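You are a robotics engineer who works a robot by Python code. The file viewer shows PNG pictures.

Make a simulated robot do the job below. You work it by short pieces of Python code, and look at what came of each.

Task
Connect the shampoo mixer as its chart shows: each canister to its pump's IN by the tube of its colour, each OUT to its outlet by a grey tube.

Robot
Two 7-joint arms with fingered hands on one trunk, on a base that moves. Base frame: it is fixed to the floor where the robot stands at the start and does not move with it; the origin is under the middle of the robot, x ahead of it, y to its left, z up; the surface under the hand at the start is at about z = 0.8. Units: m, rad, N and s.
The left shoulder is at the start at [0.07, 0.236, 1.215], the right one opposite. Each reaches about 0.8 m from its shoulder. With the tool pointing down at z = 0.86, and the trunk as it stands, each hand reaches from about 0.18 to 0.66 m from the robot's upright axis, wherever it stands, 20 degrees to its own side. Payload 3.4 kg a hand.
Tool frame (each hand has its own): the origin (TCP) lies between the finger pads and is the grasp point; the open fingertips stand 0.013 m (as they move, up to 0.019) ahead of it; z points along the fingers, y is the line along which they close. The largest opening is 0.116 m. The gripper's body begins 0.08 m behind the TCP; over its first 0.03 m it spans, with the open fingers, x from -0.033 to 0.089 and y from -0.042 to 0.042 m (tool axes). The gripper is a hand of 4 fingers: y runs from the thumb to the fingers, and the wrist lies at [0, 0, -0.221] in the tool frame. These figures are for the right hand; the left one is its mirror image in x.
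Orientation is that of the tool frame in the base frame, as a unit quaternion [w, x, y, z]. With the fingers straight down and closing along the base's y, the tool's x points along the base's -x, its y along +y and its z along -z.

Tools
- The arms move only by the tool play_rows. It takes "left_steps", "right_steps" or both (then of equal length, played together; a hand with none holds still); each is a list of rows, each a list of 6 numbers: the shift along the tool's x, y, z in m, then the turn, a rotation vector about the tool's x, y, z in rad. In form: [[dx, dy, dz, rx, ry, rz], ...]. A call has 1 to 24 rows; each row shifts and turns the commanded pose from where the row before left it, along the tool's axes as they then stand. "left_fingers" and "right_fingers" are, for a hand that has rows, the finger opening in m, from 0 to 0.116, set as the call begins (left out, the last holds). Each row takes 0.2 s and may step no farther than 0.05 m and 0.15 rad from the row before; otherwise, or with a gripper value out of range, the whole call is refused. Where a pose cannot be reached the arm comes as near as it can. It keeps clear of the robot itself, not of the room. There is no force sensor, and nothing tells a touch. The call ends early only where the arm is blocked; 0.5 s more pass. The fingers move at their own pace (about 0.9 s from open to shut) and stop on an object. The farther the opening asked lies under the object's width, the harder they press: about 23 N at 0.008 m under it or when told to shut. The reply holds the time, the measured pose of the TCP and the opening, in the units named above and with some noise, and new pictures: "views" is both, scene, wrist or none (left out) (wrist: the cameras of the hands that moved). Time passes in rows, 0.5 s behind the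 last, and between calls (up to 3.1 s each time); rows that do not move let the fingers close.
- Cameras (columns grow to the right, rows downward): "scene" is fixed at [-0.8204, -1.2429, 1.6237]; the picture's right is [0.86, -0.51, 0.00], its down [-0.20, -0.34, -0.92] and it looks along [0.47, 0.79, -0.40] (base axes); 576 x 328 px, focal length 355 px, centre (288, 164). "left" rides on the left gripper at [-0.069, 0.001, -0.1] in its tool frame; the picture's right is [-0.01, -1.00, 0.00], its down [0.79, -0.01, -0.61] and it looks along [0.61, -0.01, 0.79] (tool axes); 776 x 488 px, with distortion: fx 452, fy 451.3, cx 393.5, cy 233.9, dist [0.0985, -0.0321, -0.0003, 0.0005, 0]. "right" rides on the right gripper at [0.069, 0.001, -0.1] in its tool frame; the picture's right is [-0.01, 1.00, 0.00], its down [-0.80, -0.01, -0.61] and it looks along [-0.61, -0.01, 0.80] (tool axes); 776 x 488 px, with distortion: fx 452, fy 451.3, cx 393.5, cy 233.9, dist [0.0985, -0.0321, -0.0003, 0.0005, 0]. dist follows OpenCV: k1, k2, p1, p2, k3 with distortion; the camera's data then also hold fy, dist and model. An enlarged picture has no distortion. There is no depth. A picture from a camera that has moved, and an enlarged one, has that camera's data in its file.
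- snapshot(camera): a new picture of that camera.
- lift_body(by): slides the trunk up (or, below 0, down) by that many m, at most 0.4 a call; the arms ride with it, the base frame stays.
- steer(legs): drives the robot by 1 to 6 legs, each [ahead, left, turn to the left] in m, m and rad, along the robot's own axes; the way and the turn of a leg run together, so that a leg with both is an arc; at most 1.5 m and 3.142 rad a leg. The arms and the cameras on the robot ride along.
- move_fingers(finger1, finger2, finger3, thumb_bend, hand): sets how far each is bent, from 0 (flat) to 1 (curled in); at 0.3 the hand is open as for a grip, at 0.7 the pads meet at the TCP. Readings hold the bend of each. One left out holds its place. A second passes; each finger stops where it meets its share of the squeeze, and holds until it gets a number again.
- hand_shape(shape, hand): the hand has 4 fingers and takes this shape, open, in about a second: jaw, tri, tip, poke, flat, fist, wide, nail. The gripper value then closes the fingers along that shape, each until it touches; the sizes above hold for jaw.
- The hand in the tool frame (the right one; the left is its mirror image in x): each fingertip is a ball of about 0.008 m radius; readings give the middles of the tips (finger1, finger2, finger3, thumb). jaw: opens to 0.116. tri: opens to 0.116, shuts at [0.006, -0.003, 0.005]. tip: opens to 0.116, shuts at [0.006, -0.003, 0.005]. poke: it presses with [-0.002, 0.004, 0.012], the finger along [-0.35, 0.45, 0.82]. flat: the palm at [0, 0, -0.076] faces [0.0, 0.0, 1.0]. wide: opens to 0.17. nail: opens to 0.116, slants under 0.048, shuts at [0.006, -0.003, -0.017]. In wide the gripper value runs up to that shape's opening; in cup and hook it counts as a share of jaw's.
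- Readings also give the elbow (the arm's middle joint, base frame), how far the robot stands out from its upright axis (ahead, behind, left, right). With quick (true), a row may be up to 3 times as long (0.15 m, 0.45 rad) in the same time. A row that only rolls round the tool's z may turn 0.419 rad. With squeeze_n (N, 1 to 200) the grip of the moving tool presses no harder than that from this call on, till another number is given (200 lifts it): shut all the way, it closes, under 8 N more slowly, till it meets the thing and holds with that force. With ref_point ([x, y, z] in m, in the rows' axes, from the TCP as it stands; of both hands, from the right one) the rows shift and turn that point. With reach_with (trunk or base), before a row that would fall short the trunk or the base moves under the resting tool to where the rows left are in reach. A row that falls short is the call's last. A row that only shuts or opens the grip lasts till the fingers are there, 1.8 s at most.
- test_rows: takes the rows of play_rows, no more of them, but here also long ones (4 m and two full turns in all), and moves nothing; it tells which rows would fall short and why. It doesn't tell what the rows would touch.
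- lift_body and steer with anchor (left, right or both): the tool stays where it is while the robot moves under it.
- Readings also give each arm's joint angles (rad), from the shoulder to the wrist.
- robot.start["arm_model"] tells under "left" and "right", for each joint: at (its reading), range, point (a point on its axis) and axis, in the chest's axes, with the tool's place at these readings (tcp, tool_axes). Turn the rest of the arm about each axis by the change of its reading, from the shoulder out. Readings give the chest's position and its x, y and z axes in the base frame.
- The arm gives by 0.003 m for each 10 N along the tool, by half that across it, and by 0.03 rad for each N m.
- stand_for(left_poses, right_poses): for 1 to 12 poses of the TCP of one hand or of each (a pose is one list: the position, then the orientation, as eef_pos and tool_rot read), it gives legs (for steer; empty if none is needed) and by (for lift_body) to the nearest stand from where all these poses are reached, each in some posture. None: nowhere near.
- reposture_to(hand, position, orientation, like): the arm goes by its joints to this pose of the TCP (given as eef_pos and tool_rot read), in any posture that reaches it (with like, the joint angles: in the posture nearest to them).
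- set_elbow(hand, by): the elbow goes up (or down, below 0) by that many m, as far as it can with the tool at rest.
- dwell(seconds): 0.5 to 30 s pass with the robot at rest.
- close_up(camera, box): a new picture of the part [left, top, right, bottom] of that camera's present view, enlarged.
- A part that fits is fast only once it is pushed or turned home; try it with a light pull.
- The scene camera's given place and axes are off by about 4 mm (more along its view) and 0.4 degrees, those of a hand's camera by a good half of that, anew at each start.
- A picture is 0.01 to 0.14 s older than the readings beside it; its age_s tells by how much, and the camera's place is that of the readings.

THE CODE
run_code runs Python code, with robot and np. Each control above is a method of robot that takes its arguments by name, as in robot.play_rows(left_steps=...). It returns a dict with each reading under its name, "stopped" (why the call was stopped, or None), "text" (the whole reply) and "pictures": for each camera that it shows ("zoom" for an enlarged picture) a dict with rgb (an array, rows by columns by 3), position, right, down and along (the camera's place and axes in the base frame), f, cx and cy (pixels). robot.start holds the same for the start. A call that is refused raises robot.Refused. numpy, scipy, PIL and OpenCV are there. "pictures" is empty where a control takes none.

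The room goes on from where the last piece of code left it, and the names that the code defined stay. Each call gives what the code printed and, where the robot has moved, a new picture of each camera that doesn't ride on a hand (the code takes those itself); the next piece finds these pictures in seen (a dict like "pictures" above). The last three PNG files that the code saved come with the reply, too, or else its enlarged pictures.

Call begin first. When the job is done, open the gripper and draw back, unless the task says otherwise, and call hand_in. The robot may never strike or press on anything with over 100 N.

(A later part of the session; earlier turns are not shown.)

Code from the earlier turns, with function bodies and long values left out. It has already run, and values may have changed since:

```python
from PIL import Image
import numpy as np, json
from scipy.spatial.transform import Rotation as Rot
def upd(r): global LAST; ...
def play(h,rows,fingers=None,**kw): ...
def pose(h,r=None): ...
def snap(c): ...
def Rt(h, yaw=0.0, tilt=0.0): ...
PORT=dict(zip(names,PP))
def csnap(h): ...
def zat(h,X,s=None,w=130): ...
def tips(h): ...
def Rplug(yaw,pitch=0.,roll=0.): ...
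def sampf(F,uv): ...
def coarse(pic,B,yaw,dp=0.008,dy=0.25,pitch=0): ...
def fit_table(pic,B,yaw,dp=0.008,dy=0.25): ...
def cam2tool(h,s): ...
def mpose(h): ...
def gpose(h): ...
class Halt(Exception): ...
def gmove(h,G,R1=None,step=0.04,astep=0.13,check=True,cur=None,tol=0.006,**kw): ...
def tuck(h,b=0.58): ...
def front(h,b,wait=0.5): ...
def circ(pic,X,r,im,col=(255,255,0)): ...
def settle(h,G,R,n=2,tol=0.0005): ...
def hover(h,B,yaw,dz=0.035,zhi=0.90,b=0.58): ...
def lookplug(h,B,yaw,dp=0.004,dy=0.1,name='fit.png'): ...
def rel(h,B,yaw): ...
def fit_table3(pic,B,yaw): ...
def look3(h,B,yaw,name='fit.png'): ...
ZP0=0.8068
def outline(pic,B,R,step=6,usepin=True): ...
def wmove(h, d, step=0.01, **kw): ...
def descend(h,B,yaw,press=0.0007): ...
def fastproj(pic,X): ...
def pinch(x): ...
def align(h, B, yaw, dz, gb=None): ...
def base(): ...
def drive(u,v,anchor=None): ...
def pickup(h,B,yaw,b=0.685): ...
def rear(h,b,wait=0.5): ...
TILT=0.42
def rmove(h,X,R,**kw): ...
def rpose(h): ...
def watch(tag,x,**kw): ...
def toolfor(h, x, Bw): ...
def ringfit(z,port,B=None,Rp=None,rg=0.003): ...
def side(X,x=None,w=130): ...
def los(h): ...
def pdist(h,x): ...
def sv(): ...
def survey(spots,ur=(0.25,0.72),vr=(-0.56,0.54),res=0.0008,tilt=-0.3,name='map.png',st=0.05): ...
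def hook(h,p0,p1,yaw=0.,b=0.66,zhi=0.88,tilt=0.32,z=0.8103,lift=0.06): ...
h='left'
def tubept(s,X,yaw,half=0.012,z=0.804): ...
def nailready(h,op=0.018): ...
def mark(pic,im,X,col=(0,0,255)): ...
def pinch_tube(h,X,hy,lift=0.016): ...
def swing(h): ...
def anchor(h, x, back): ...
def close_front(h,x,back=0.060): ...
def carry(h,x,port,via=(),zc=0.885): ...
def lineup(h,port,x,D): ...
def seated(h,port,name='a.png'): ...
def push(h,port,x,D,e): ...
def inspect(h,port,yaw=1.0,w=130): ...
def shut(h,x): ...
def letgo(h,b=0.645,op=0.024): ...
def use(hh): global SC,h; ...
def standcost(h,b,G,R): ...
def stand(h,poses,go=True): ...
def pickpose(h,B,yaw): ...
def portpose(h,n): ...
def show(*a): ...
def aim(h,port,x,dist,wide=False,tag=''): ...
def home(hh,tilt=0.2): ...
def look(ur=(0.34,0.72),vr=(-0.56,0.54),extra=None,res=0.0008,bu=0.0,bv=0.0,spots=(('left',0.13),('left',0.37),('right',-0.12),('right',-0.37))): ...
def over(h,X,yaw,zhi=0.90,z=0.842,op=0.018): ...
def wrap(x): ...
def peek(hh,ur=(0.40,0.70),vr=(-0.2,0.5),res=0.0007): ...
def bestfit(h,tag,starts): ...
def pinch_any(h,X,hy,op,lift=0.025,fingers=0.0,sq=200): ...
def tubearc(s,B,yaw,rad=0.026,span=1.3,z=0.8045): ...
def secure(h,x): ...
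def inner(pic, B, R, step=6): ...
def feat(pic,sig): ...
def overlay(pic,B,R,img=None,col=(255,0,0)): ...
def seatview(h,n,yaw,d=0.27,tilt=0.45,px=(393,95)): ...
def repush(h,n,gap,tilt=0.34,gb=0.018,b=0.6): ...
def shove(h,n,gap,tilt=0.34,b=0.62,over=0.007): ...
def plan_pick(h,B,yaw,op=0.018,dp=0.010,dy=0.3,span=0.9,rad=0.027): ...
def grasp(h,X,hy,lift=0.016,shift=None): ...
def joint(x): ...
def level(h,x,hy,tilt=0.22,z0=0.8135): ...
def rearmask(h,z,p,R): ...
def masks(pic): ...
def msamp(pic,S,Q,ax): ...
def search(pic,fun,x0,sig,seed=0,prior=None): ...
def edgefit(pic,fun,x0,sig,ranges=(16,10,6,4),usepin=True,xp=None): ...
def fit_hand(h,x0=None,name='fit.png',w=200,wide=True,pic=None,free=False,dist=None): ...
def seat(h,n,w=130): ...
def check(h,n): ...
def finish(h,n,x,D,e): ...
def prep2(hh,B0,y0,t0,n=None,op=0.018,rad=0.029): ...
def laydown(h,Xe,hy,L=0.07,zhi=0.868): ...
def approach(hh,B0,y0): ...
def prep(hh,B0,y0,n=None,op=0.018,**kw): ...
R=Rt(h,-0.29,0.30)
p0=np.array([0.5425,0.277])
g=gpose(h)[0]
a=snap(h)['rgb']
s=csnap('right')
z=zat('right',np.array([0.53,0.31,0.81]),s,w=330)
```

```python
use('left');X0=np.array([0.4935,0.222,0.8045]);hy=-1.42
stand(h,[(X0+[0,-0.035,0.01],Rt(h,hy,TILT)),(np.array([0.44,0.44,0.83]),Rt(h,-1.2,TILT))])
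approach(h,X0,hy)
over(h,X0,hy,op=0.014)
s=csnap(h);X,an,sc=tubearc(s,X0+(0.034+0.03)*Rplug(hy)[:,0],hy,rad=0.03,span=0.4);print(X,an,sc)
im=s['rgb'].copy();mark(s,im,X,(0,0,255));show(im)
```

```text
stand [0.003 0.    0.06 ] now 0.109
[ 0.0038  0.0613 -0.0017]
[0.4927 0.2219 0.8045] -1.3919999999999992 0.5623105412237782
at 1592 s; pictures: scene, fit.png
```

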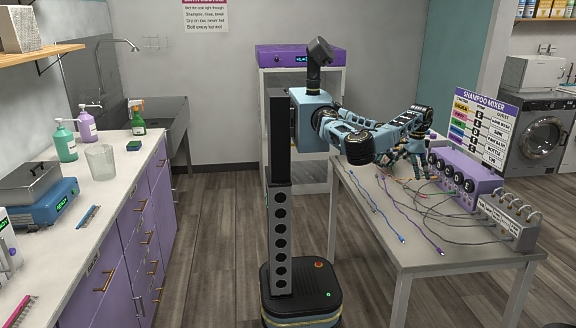

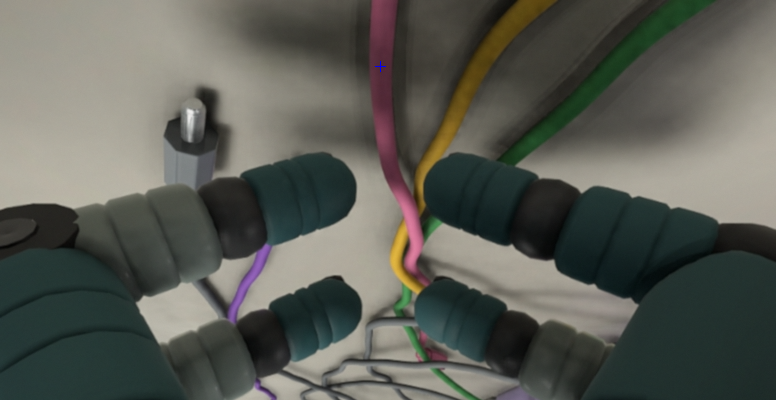

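```python
hy=an;pinch_tube(h,X,hy,0.014)
gmove('right',[0.47,-0.09,1.04],Rt('right',0.2,0.0));upd(robot.dwell(seconds=0.5))
a=peek('right',ur=(0.42,0.70),vr=(-0.2,0.25),res=0.0007)
wmove(h,[-0.018,0.10,0],0.008);print(rpose(h)[0],tips(h)[[0,3],1])
b=peek('right',ur=(0.42,0.70),vr=(-0.2,0.25),res=0.0007)
show(np.array(a),np.array(b))
```

```text
down [-0.5  0.4  4.9] [ 0.015  -0.017  -0.0155 -0.0169]
rear gap 18.0 front gap 10.5 [0.4927 0.2212 0.8205]
[0.4741 0.3224 0.8193] [ 0.0096 -0.0084]
at 1604 s; pictures: scene, fit.png
```

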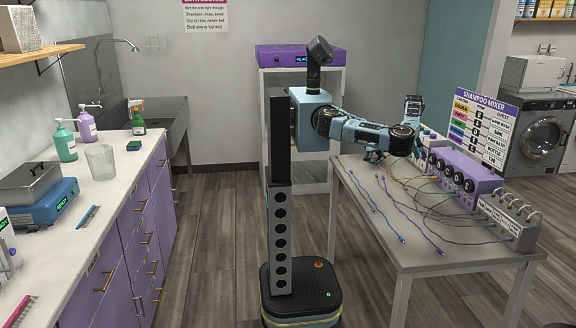

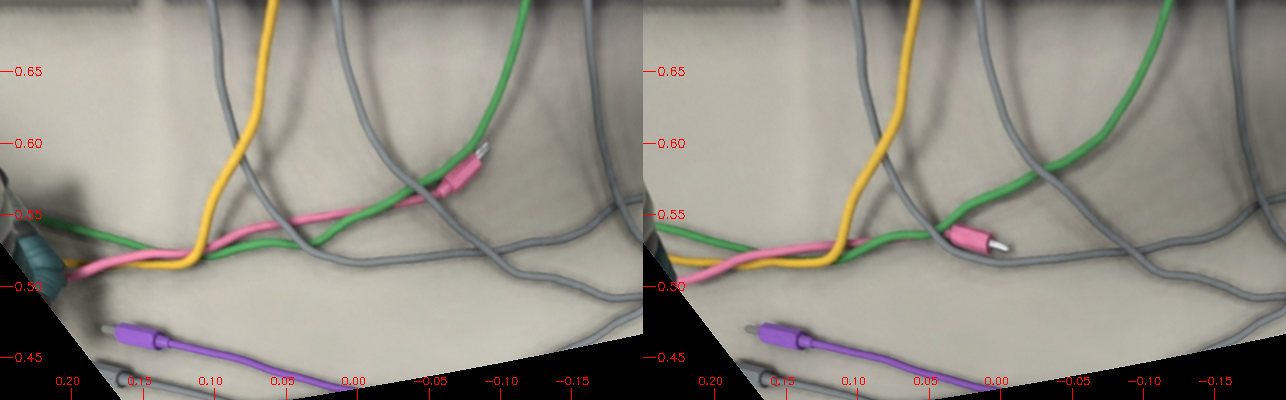

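```python
out=[]
for i in range(2):
    wmove(h,[-0.008,0.04,0],0.008);print(rpose(h)[0],tips(h)[[0,3],1])
    out.append(np.array(peek('right',ur=(0.42,0.70),vr=(-0.15,0.30),res=0.0007)))
show(*out)
```

```text
[0.4661 0.3602 0.8209] [ 0.0096 -0.0084]
[0.4573 0.4013 0.8207] [ 0.0096 -0.0084]
at 1608 s; pictures: scene, fit.png
```

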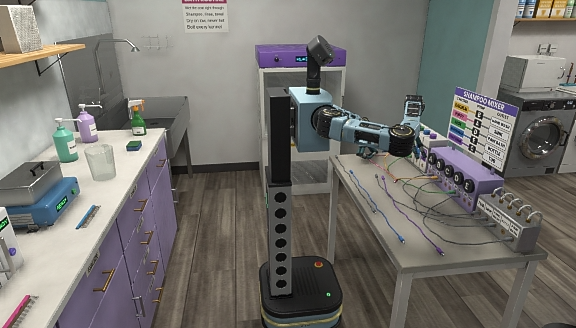

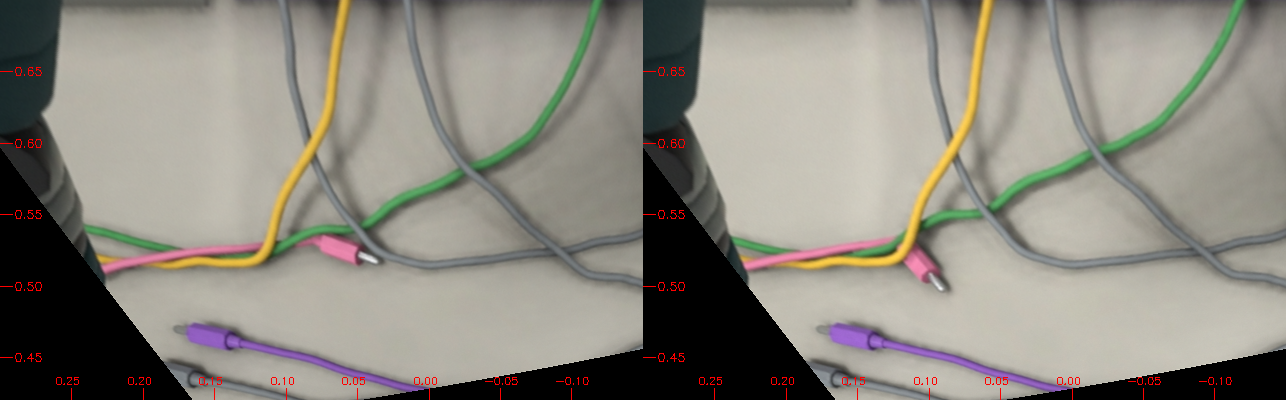

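```python
out=[]
for i in range(2):
    wmove(h,[-0.008,0.03,0],0.006);print(rpose(h)[0],tips(h)[[0,3],1])
    out.append(np.array(peek('right',ur=(0.42,0.70),vr=(-0.15,0.30),res=0.0007)))
show(*out)
```

```text
[0.4512 0.4308 0.8203] [ 0.0096 -0.0084]
[0.4433 0.4609 0.821 ] [ 0.0096 -0.0084]
at 1611 s; pictures: scene, fit.png
```

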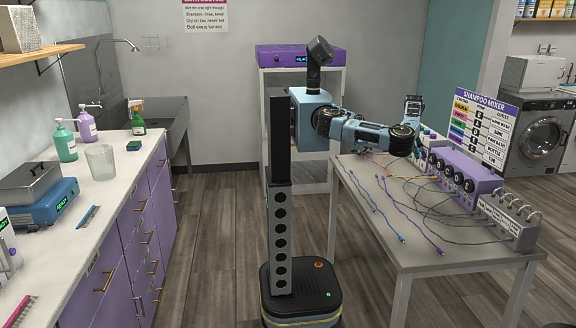

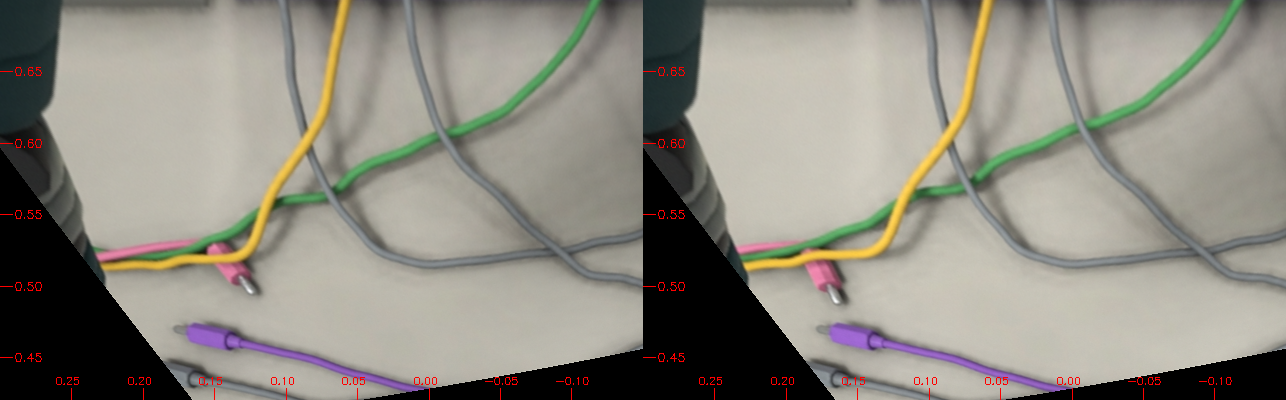

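```python
wmove(h,[0.003,-0.012,0],0.006)
def setdown(h,op=0.026):
    g=rpose(h)[0];wmove(h,[0,0,0.8105-g[2]],0.005);play(h,[[0]*6]*5,fingers=op);print(tips(h)[:,1]);wmove(h,[0,0,0.05],0.015)
setdown(h)
P=look(vr=(-0.3,0.54),res=0.0006)
```

```text
[ 0.021   0.0215 -0.0202 -0.0213]
at 1631 s; pictures: scene, map.png
```

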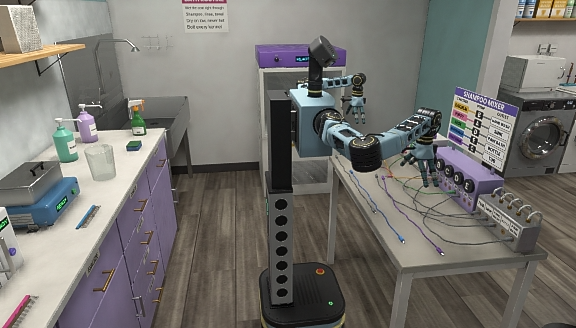

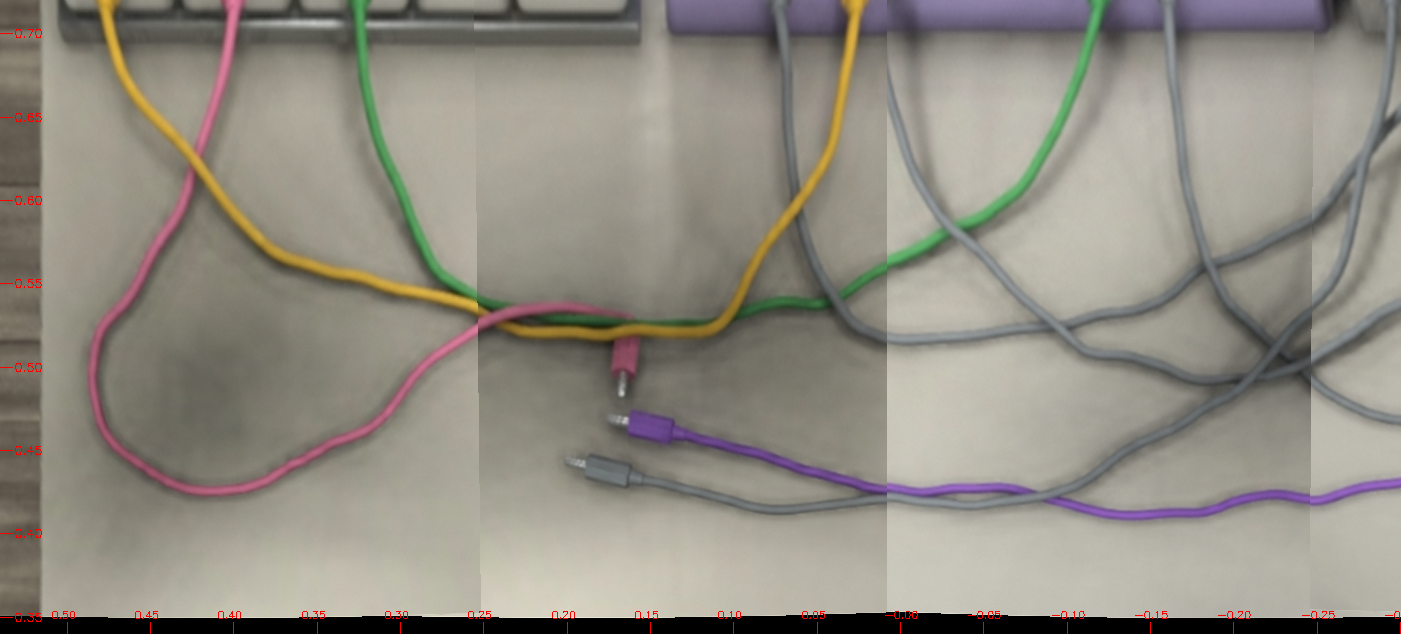

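```python
use('left');X0=np.array([0.487,0.297,0.8045]);hy=-0.75
stand(h,[(X0+[0.02,-0.025,0.01],Rt(h,hy,TILT)),(np.array([0.60,0.2,0.98]),Rt(h,-1.0,TILT)),(np.array([0.40,0.375,0.83]),Rt(h,-1.5,TILT))])
approach(h,X0,hy)
over(h,X0,hy,op=0.018)
s=csnap(h);X,an,sc=tubearc(s,X0+(0.034+0.02)*Rplug(hy)[:,0],hy,rad=0.02,span=0.6);print(X,an,sc)
im=s['rgb'].copy();mark(s,im,X,(0,0,255));show(im)
```

```text
stand [0. 0. 0.] now 0
[0.4866 0.2966 0.8045] -0.7219999999999991 0.5065618802742079
at 1639 s; pictures: scene, fit.png
```

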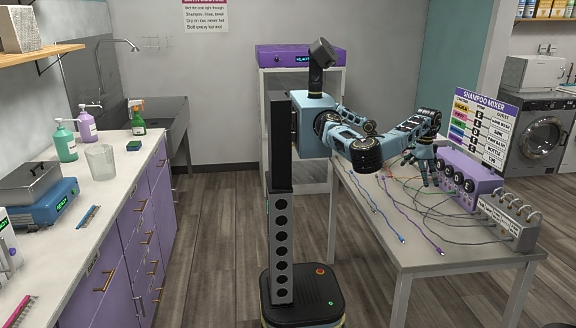

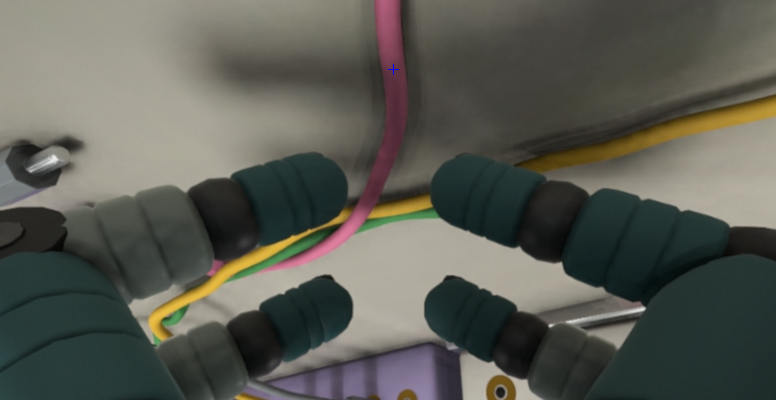

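```python
hy=an;pinch_tube(h,X,hy,0.02)
gmove('right',[0.44,-0.10,1.02],Rt('right',0.9,0.0));upd(robot.dwell(seconds=0.5))
rmove(h,[0.565,0.265,0.865],Rt(h,-1.2,TILT),step=0.012);a=zat('right',np.array([0.54,0.19,0.84]),w=330)['rgb']
rmove(h,[0.585,0.25,0.93],Rt(h,-1.4,TILT),step=0.01);upd(robot.dwell(seconds=0.5));b=zat('right',np.array([0.54,0.19,0.84]),w=330)['rgb']
print(tips(h)[[0,3],1]);Image.fromarray(np.hstack([a[:480],b[:480]])).save('fit.png')
```

```text
down [-1.3 -1.5  5.2] [ 0.0169 -0.0182 -0.0175 -0.0179]
rear gap 17.6 front gap 10.6 [0.485  0.2964 0.827 ]
[ 0.0101 -0.0075]
at 1653 s; pictures: scene, fit.png
```

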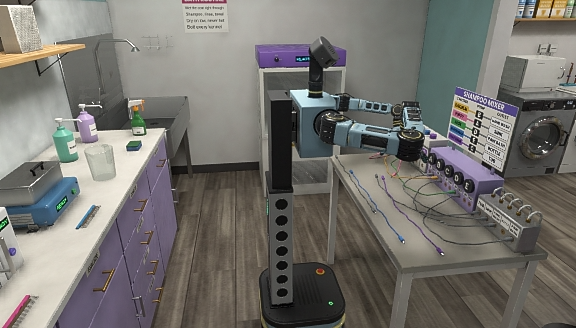

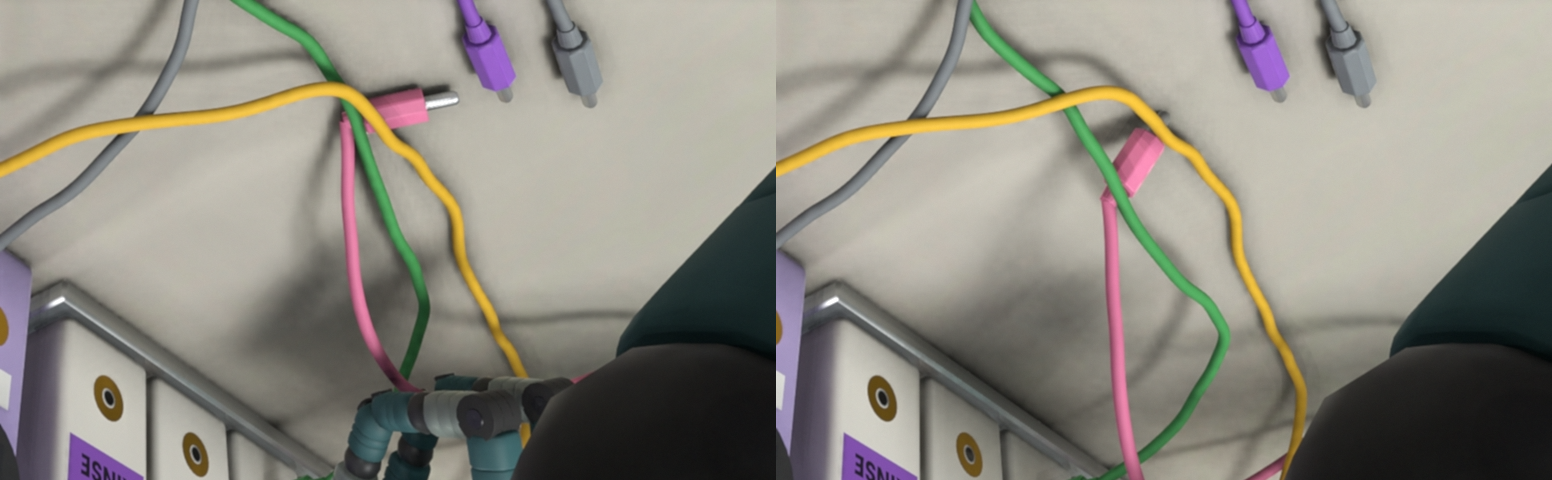

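```python
wmove(h,[0.01,0,0.04],0.008);upd(robot.dwell(seconds=0.5));a=zat('right',np.array([0.55,0.2,0.85]),w=330)['rgb']
wmove(h,[0.0,0,0.035],0.008);upd(robot.dwell(seconds=0.5));b=zat('right',np.array([0.55,0.2,0.85]),w=330)['rgb']
print(tips(h)[[0,3],1]);Image.fromarray(np.hstack([a[:480],b[:480]])).save('fit.png')
```

```text
[ 0.0101 -0.0075]
at 1658 s; pictures: scene, fit.png
```

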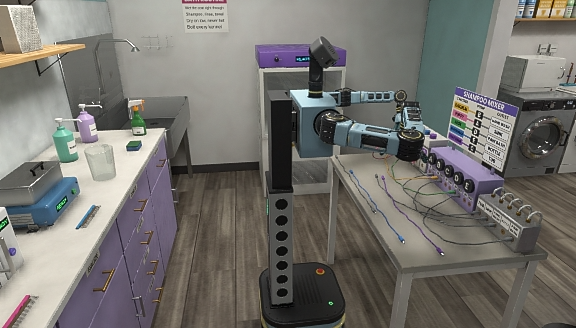

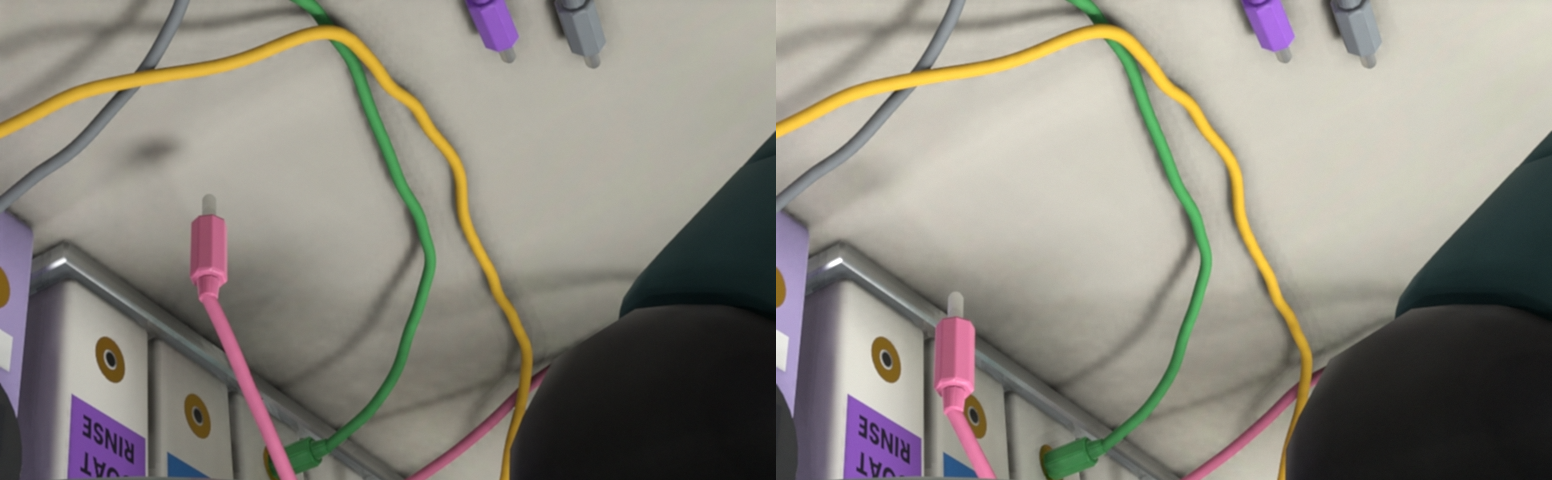

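```python
home('right')
R=Rt(h,-1.5,TILT);rmove(h,[0.42,0.305,0.985],R,step=0.015);upd(robot.dwell(seconds=1.0))
rmove(h,[0.42,0.315,0.95],R,step=0.01);rmove(h,[0.415,0.375,0.88],R,step=0.01);rmove(h,[0.41,0.425,0.825],R,step=0.01)
a=snap(h)['rgb'];setdown(h)
P=look(vr=(-0.3,0.54),res=0.0006,extra=a)
```

```text
Traceback (most recent call last):
  File "code149", line 3, in <module>
    rmove(h,[0.42,0.315,0.95],R,step=0.01);rmove(h,[0.415,0.375,0.88],R,step=0.01);rmove(h,[0.41,0.425,0.825],R,step=0.01)
                                                                                   ~~~~~^^^^^^^^^^^^^^^^^^^^^^^^^^^^^^^^^^
  File "code40", line 4, in rmove
    def rmove(h,X,R,**kw): return gmove(h,np.array(X)+R@(GP[h]-RP[h]),R,**kw)
                                  ~~~~~^^^^^^^^^^^^^^^^^^^^^^^^^^^^^^^^^^^^^^
  File "code21", line 27, in gmove
    if not t.startswith('every row is in reach'): raise Halt(t)
                                                  ^^^^^^^^^^^^^
Halt: left hand would fall short: row 6, 7, 8 (row 6: joint 7 at its end (1 is at the shoulder); short by 0.011 m and 0.017 rad; another posture of the arm reaches the last pose; with reach_with the robot looks for a place from which the rows are in reach)
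left fingertips at the last pose, as now bent (base frame): [[0.536, 0.232, 0.825], [0.529, 0.197, 0.841], [0.539, 0.194, 0.841], [0.553, 0.226, 0.825]]
at 1672 s; pictures: scene
```

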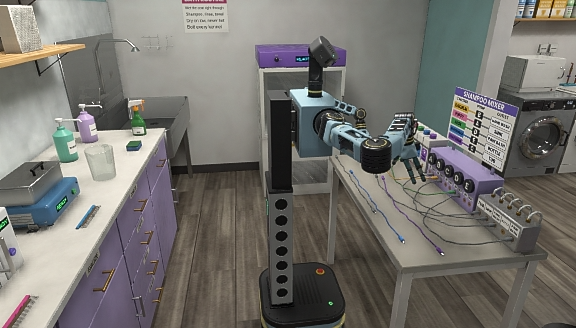

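```python
rmove(h,[0.405,0.425,0.825],Rt(h,-1.25,TILT),step=0.01)
a=snap(h)['rgb'];setdown(h)
P=look(vr=(-0.3,0.54),res=0.0006,extra=a)
```

```text
[ 0.0206  0.0212 -0.0208 -0.0209]
at 1693 s; pictures: scene, a.png, map.png
```

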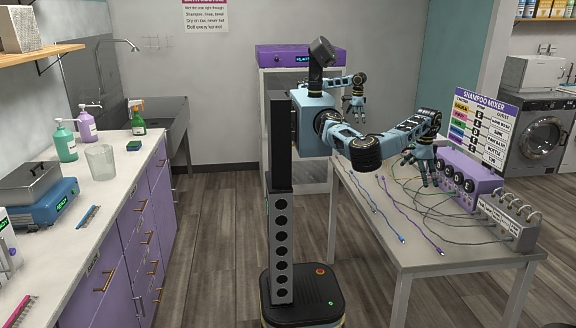

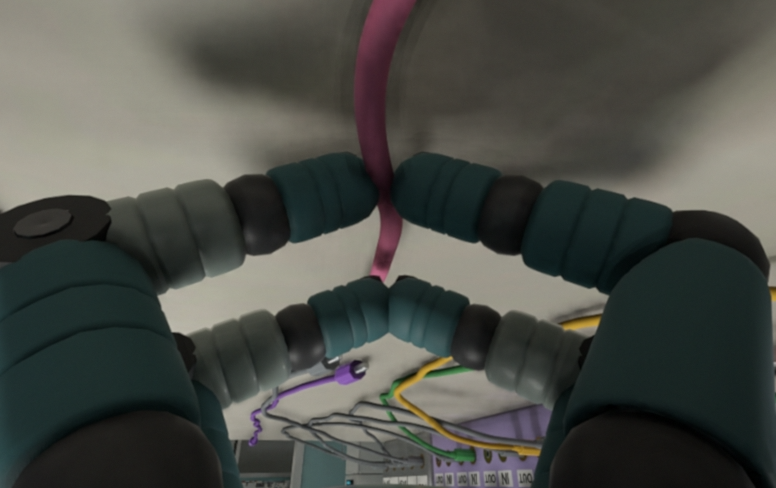

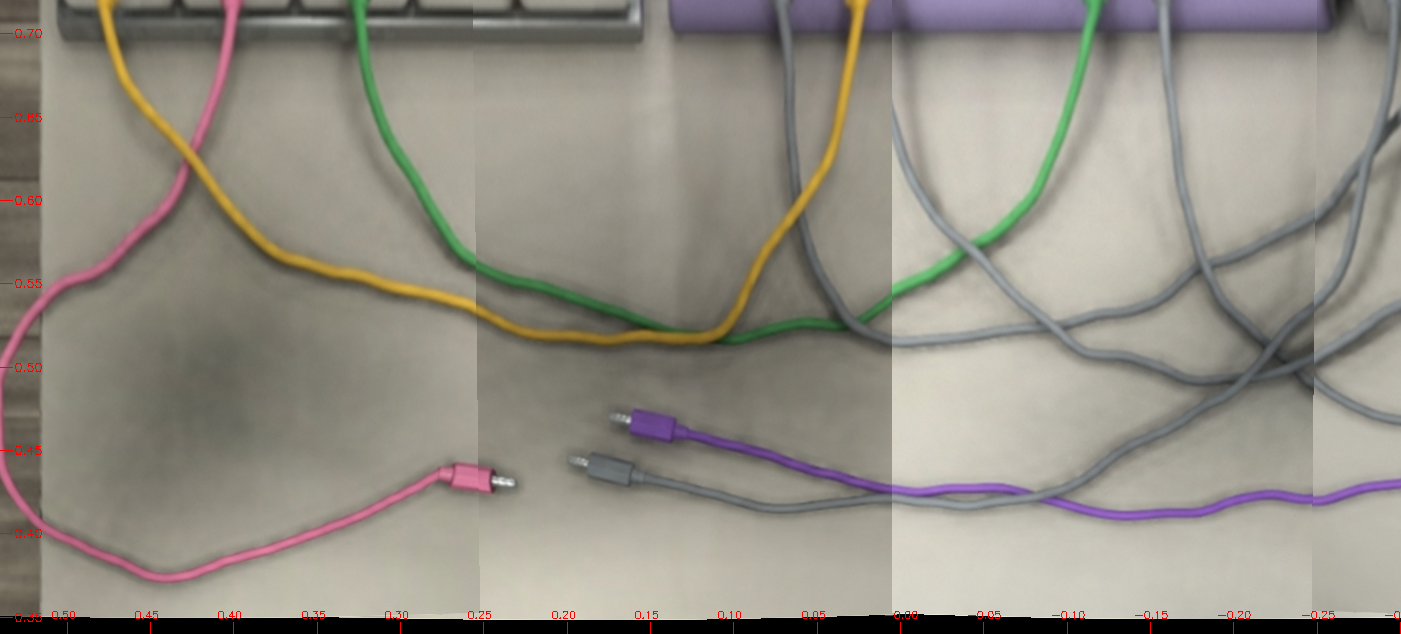

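```python
def prep2(hh,B0,y0,t0,n=None,op=0.018,rad=0.029):
    use(hh)
    for k in ('left','right'): home(k)
    B0=np.array([B0[0],B0[1],ZP0]);J=B0-0.034*Rplug(y0)[:,0];Bv=J+0.034*Rplug(t0)[:,0]
    stand(hh,[pickpose(hh,Bv,t0)]+([portpose(hh,n)] if n else []))
    approach(hh,Bv,t0)
    over(hh,J-0.026*Rplug(t0)[:,0],t0,op=op+0.012,z=0.846)
    s=csnap(hh);z=zat(hh,B0-0.018*Rplug(y0)[:,0],s,w=260);B,Rp,x,q=fit_table(z,B0,y0,0.010,0.3);yaw=x[2]
    J=B-0.034*Rplug(yaw)[:,0];X,an,sc=tubearc(s,J+0.034*Rplug(t0)[:,0],t0,rad=rad,span=0.5)
    print('plug',B,round(yaw,3),np.round(q,2),'joint',J,'tube dir',round(an,3),round(sc,3),X)
    im=s['rgb'].copy();mark(s,im,X,(255,0,0));mark(s,im,J,(0,255,0));show(im,overlay(z,B,Rp)[40:440,190:590])
    nailready(hh,op)
    return B,yaw,X,an
B,yaw,X,hy=prep2('left',np.array([0.433,0.244]),-1.68,-1.15,'Ain',op=0.018,rad=0.03)
```

```text
stand [ 0.002  0.02  -0.04 ] now 0.215
[ 0.0225 -0.042  -0.0007]
plug [0.4316 0.2458 0.8068] -1.692 [267.     0.49   0.98] joint [0.4358 0.2795 0.8068] tube dir -1.062 0.569 [0.4211 0.3057 0.8045]
at 1706 s; pictures: scene, fit.png
```

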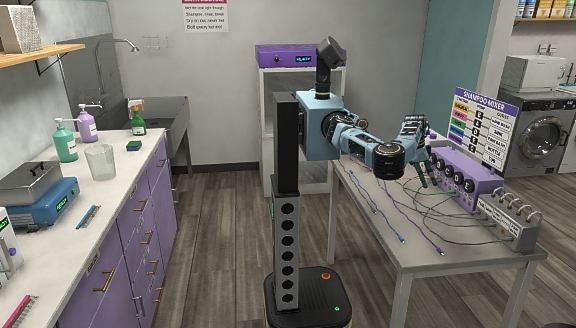

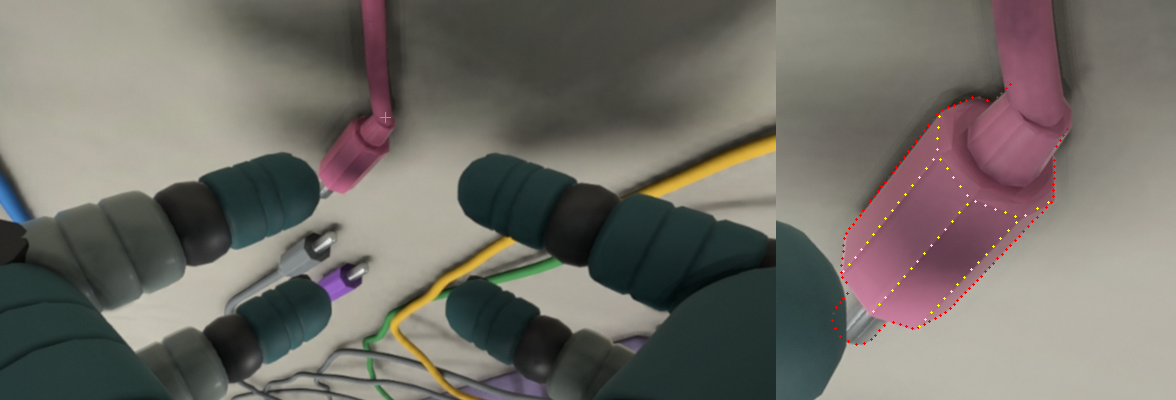

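```python
def hangfit(h): return bestfit(h,'hang',[[0.016,0,-0.002,0,-0.1,0],[0.013,0,-0.011,0,-0.42,0],[0.014,-0.009,-0.007,-0.2,-0.25,0],[0.014,0.009,-0.007,0.2,-0.25,0]])
def okfit(x): return abs(pinch(x)[2])<0.0017 and x[4]>-0.2 and abs(x[3])<0.25
pinch_tube(h,X,hy,0.016);wmove(h,[0,0,0.04],0.01)
laydown(h,[0.432,0.305],hy);swing(h);ims=[];x=hangfit(h)
x=level(h,x,hy);print(pinch(x))
if okfit(x): x,D=secure(h,x);print(x,D)
show(snap(h)['rgb'],ims[-2],ims[-1])
```

```text
down [ 0.2 -1.   3.8] [ 0.0175 -0.0185 -0.017  -0.0182]
rear gap 13.8 front gap 10.2 [0.4214 0.3048 0.8236]
[0.4322 0.3039 0.8241] rear gap 13.8
front [ 0.0189  0.0458  0.005   0.0193 -0.045   0.0044]
hang [ 15.2  -5.7 -10.1] [-0.014 -0.424 -0.33 ] axis at pinch [-5.5 -3.3] [97.    0.02  1.  ] Gz 0.8196
tilted [16.5 -5.  -1.6] [ 0.005 -0.169 -0.33 ] axis at pinch [-5.   1.2] [200.     0.47   1.  ] Gz 0.8127
low [16.6 -5.  -0.3] [ 0.006 -0.141 -0.324] axis at pinch [-5.1  2. ] [206.     0.39   1.  ] Gz 0.8106
joint [-17.1  -5.2   4.5]
[ 0.     -0.0051  0.002 ]
at 1727 s; pictures: scene, fit.png
```

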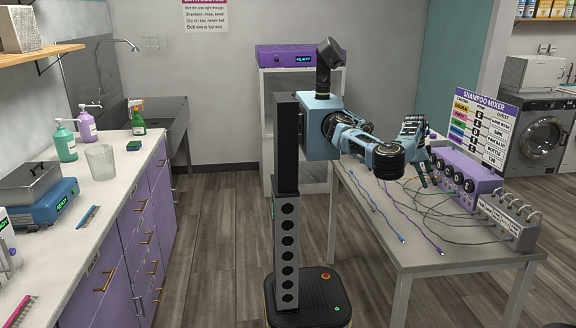

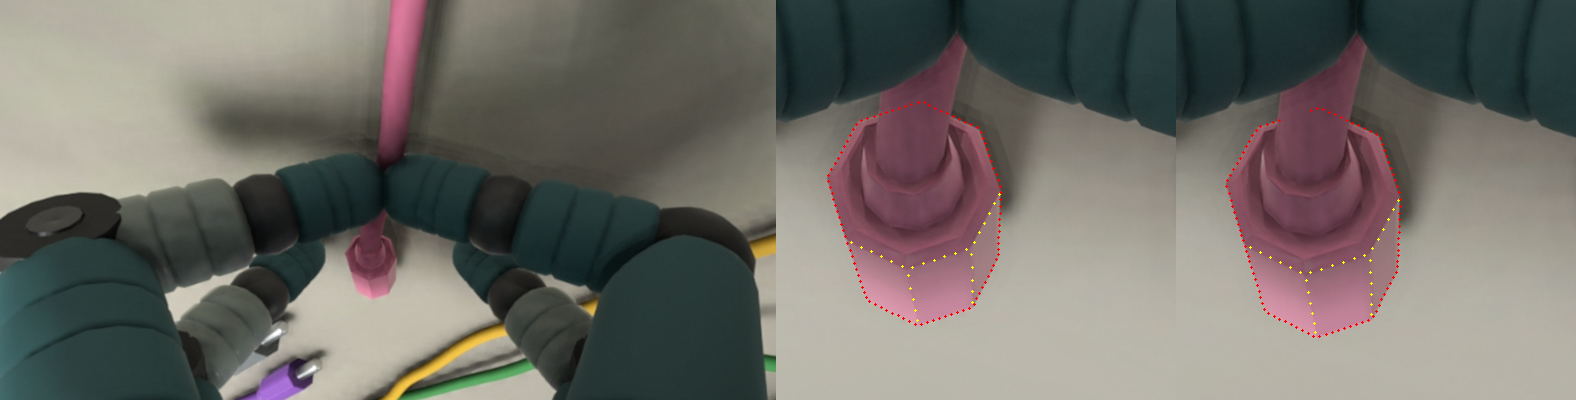

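```python
wmove(h,[0,0,0.0015]);x=bestfit(h,'up',[np.r_[x[0],x[1],x[2]-0.001,x[3],x[4]-0.02,x[5]]])
x,D=secure(h,x);print(x,D)
show(snap(h)['rgb'],ims[-2],ims[-1])
```

```text
up [16.7 -5.  -1.3] [ 0.004 -0.158 -0.323] axis at pinch [-5.1  1.4] [203.     0.46   0.99] Gz 0.8119
shut 1731.3 B [16.4 -0.6  1.3] ypr [ 0.013 -0.194 -0.371] axis at pinch [-0.8  4.5] [146.     0.84   0.87] [ 0.0117  0.0048 -0.0108  0.0053]
rear gap 13.8
lift 1732.3 B [16.9  1.6  7. ] ypr [ 0.11   0.057 -0.408] axis at pinch [-0.3  6. ] [236.     0.54   0.98] [ 0.0117  0.0048 -0.0108  0.0053]
[0.0169 0.0016 0.007  0.1104 0.0572 0.3774] 0.14022066438232175
at 1732 s; pictures: scene, fit.png
```

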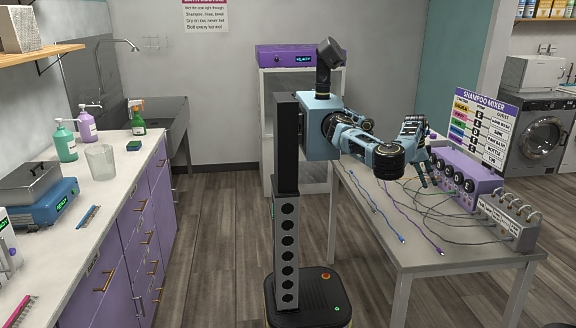

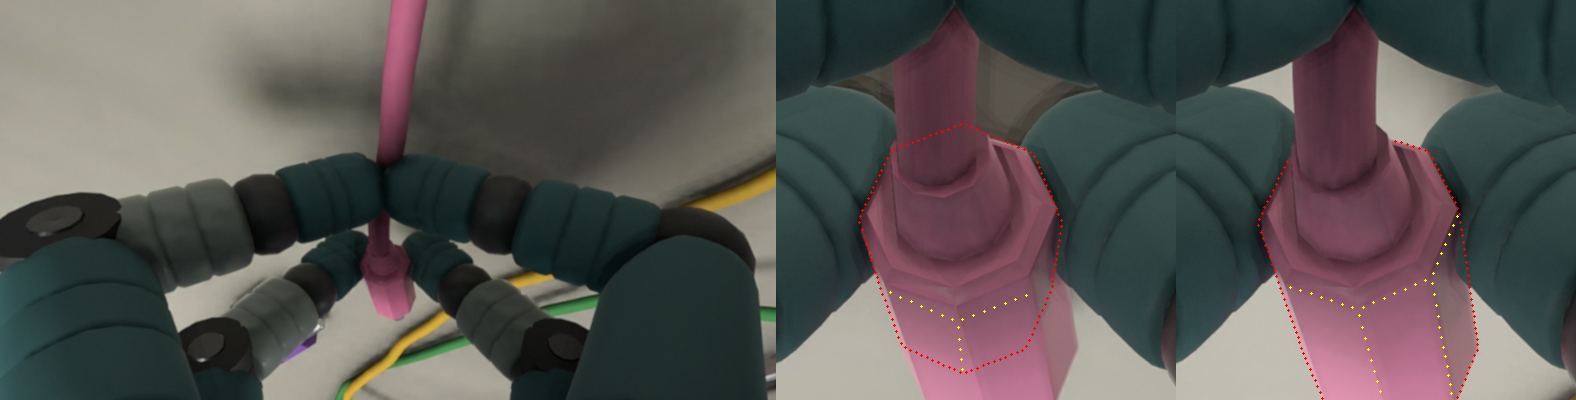

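```python
ims=[]
x1=wrap(watch('a',x));upd(robot.dwell(seconds=3));wmove(h,[0,0,0.02],0.007);x2=wrap(watch('b',x1))
print(pdist(h,x1),pdist(h,x2));show(snap(h)['rgb'],ims[-2],ims[-1])
```

```text
a 1732.3 B [17.   1.6  7. ] ypr [0.111 0.059 0.375] axis at pinch [-0.3  6. ] [237.     0.52   0.99] [ 0.0117  0.0048 -0.0108  0.0053]
b 1736.4 B [16.8  1.7  7.2] ypr [0.113 0.068 0.369] axis at pinch [-0.2  6.1] [237.     0.61   0.96] [ 0.0117  0.0048 -0.0108  0.0053]
0.14005805307120758 0.13977111127215572
at 1736 s; pictures: scene, fit.png
```

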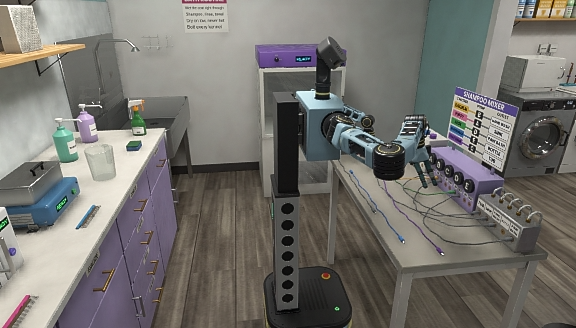

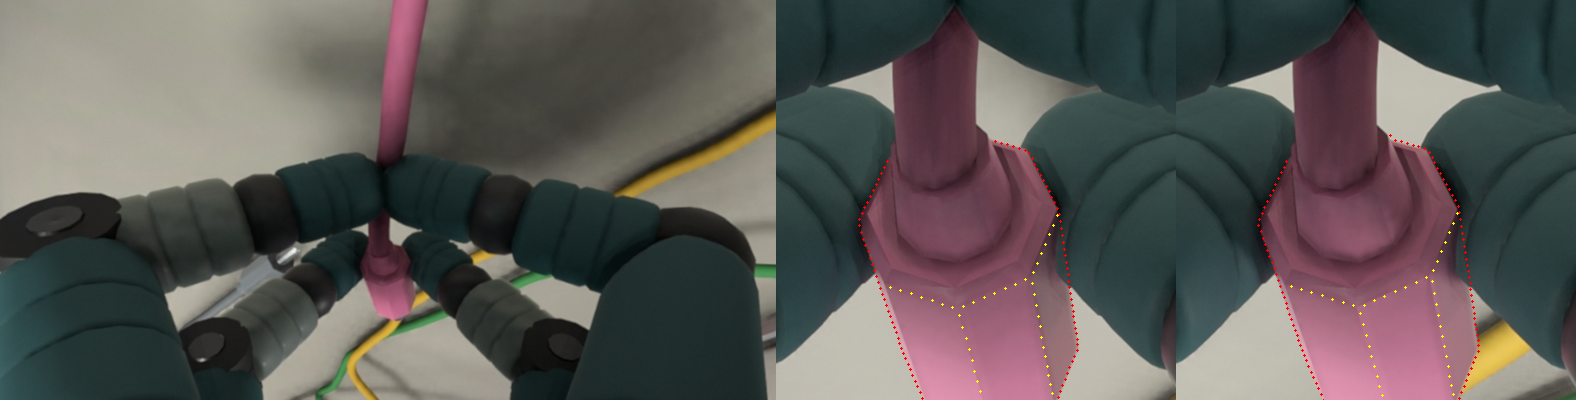

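```python
x=x2;D=0.1399
n='Ain';port=PORT[n];carry(h,x,port,[([0.50,0.2,0.885],-0.6),([0.58,0.13,0.885],-0.15)],zc=0.875)
ims=[];x,e=lineup(h,port,x,D);show(snap(h)['rgb'],ims[0],ims[-1])
```

```text
far | tip -15.5 -0.8 2.6 | ring 0.5 -0.0 n 56 | B 17.3 1.5 8.9 0.10 0.11 0.35 | fit 241 0.55 0.95
mid | tip -9.5 -0.0 0.2 | ring -0.1 -0.1 n 52 | B 17.3 1.5 9.0 0.10 0.12 0.35 | fit 243 0.50 0.92
near | tip -4.0 0.2 -0.0 | ring 0.3 -1.0 n 59 | B 17.3 1.5 9.0 0.10 0.12 0.35 | fit 244 0.49 0.92
at 1747 s; pictures: scene, fit.png
```

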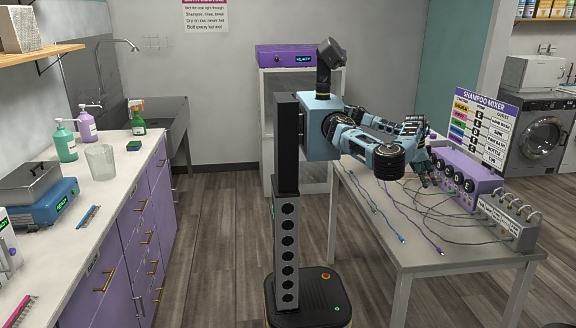

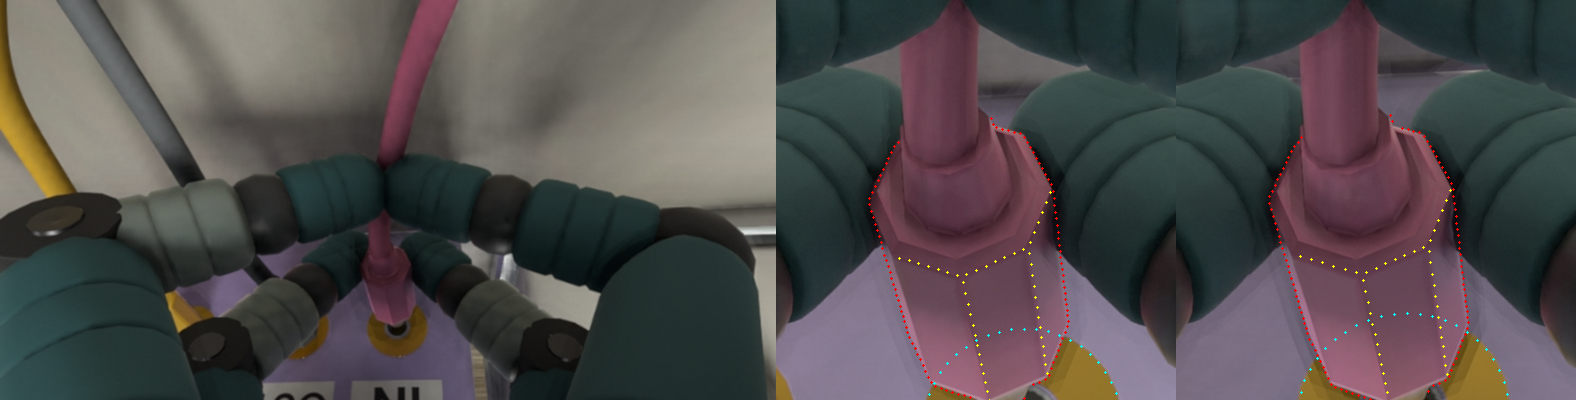

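```python
def reaim(h,port,x,D,n=3):
    for i in range(n):
        upd(robot.dwell(seconds=0.5));x,c,tip,a,cur=aim(h,port,x,D,False,'near');e=tip-c
        if (np.abs(e[1:]).max()<0.00055 and e[0]>-0.0065) or i==n-1: break
        wmove(h,[-0.0045-e[0] if e[0]<-0.0065 else 0,-e[1],-e[2]])
    print('axis',a);return x,e
wmove(h,[-0.006,0,0])
G,R=gpose(h);Q=Rot.from_rotvec([-0.22,0,0]).as_matrix()@Rot.from_rotvec([0,-0.045,0]).as_matrix();c0=port+[-0.010,0,0]
gmove(h,c0+Q@(G-c0),Q@R,astep=0.05)
print('finger dir',pose(h)[1][:,2])
ims=[];x,e=reaim(h,port,x,D,4);show(snap(h)['rgb'],ims[0],ims[-1])
```

```text
finger dir [ 0.3447 -0.2535 -0.9038]
near | tip -9.8 0.4 1.7 | ring -0.2 0.0 n 55 | B 17.4 1.5 9.4 0.11 0.14 0.35 | fit 243 0.52 0.93
near | tip -5.7 0.5 -0.4 | ring 0.3 -0.0 n 52 | B 17.4 1.5 9.5 0.11 0.14 0.35 | fit 246 0.50 0.93
axis [0.9974 0.0166 0.0706]
at 1752 s; pictures: scene, fit.png
```

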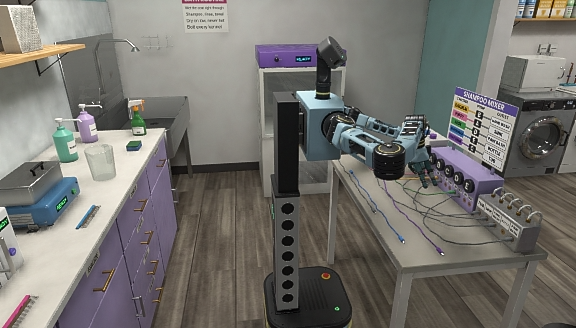

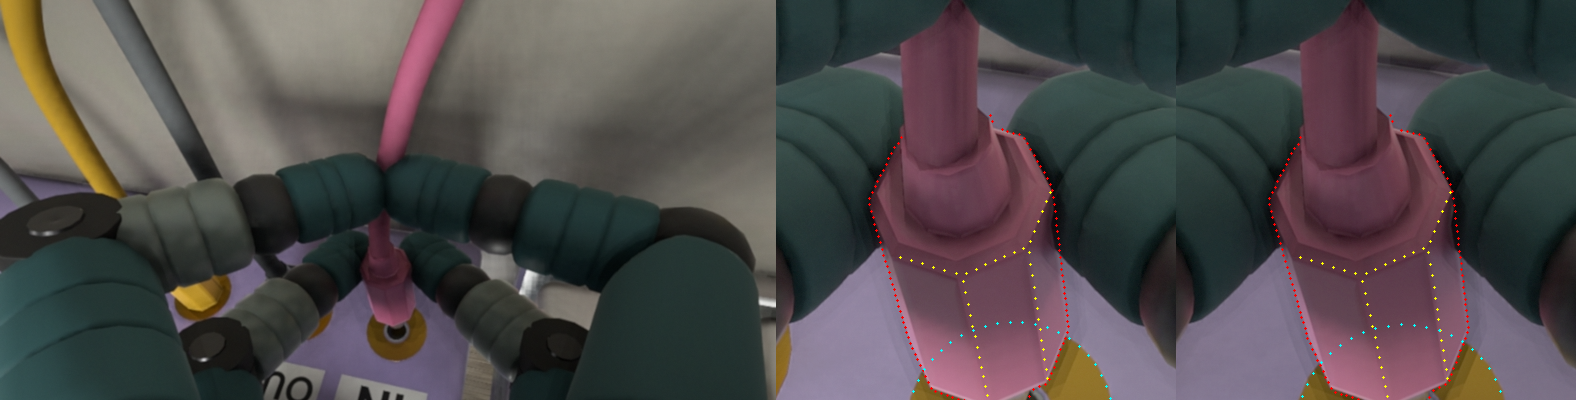

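```python
ims=[];u0=e[0];cmd=0
for d in (-u0+0.004,0.005,0.005,0.003):
    wmove(h,[d,0,0],0.0025);cmd+=d;x1,c,tip,a,cur=aim(h,port,x,D,False,'in %.0f'%((u0+cmd)*1000));print('   G',gpose(h)[0],tips(h)[1:3,1:].ravel())
    if np.abs(x1[3:5]-x[3:5]).max()>0.15: print('turned');break
show(snap(h)['rgb'],ims[1],ims[-1])
```

```text
in 4 | tip 4.4 0.1 0.6 | ring -0.0 1.4 n 64 | B 17.3 1.4 10.4 0.12 0.19 0.35 | fit 261 0.50 0.96
   G [0.6749 0.1123 0.8361] [ 0.0117  0.0048 -0.0103  0.0053]
in 9 | tip 6.7 0.7 1.5 | ring -0.0 -0.3 n 75 | B 17.3 1.5 10.6 0.14 0.20 0.34 | fit 266 0.65 0.92
   G [0.6772 0.1123 0.8352] [ 0.0117  0.0048 -0.0103  0.0053]
in 14 | tip 12.5 0.3 -1.1 | ring 0.4 -0.7 n 75 | B 17.3 1.9 9.9 0.14 0.16 0.34 | fit 175 1.03 0.85
   G [0.6829 0.1123 0.8334] [ 0.0099  0.004  -0.0083  0.0033]
in 17 | tip 14.3 0.3 -2.9 | ring -0.5 -0.4 n 71 | B 17.4 1.6 9.4 0.14 0.13 0.20 | fit 237 1.16 0.91
   G [0.6847 0.1121 0.8329] [ 0.0088  0.0042 -0.006   0.0026]
at 1755 s; pictures: scene, fit.png
```

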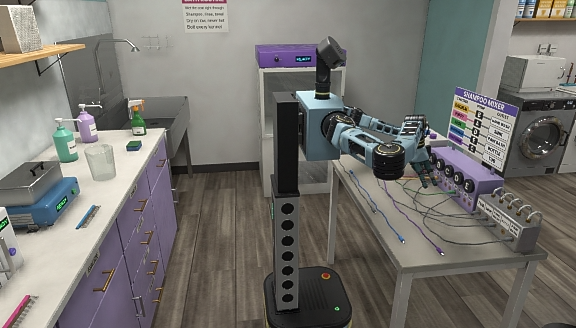

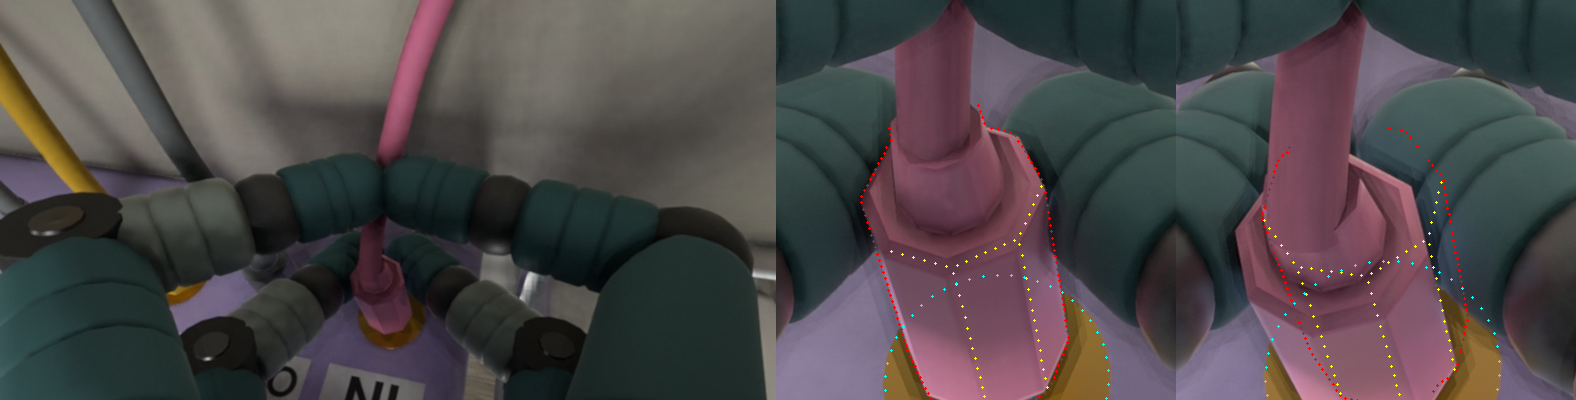

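```python
wmove(h,[-0.003,0,0])
print(front(h,0.655,0.8).ravel());a=snap(h)['rgb']
Xr,R=rpose(h);print('rear',Xr,'G',gpose(h)[0])
rmove(h,[Xr[0],port[1],0.8465],Rot.from_rotvec([-0.08,0,0]).as_matrix()@Rt(h,0,0.50),step=0.003,astep=0.04);upd(robot.dwell(seconds=0.5))
print('rear',rpose(h)[0],'G',gpose(h)[0],tips(h)[1:3].ravel())
g,Rg=gpose(h);Fr=Rg@Rt(h,0,TILT).T;x0=np.r_[Fr.T@(port+[-0.003,0,0]-g),0,-0.08,0.3]
x=bestfit(h,'regrip',[x0,np.r_[x0[:5],0]])
show(a,snap(h)['rgb'],ims[-1])
```

```text
[ 0.0191  0.015   0.0039  0.0184 -0.0146  0.0043]
rear [0.6412 0.1195 0.8403] G [0.6842 0.1133 0.8342]
rear [0.6402 0.1131 0.8457] G [0.6841 0.1131 0.8444] [ 0.0193  0.0163  0.0055  0.0184 -0.0146  0.0043]
regrip [12.6 -0.4  0.2] [ 0.034 -0.148 -0.374] axis at pinch [-0.8  2.1] [209.     0.47   0.97] Gz 0.8444
at 1760 s; pictures: scene, fit.png
```

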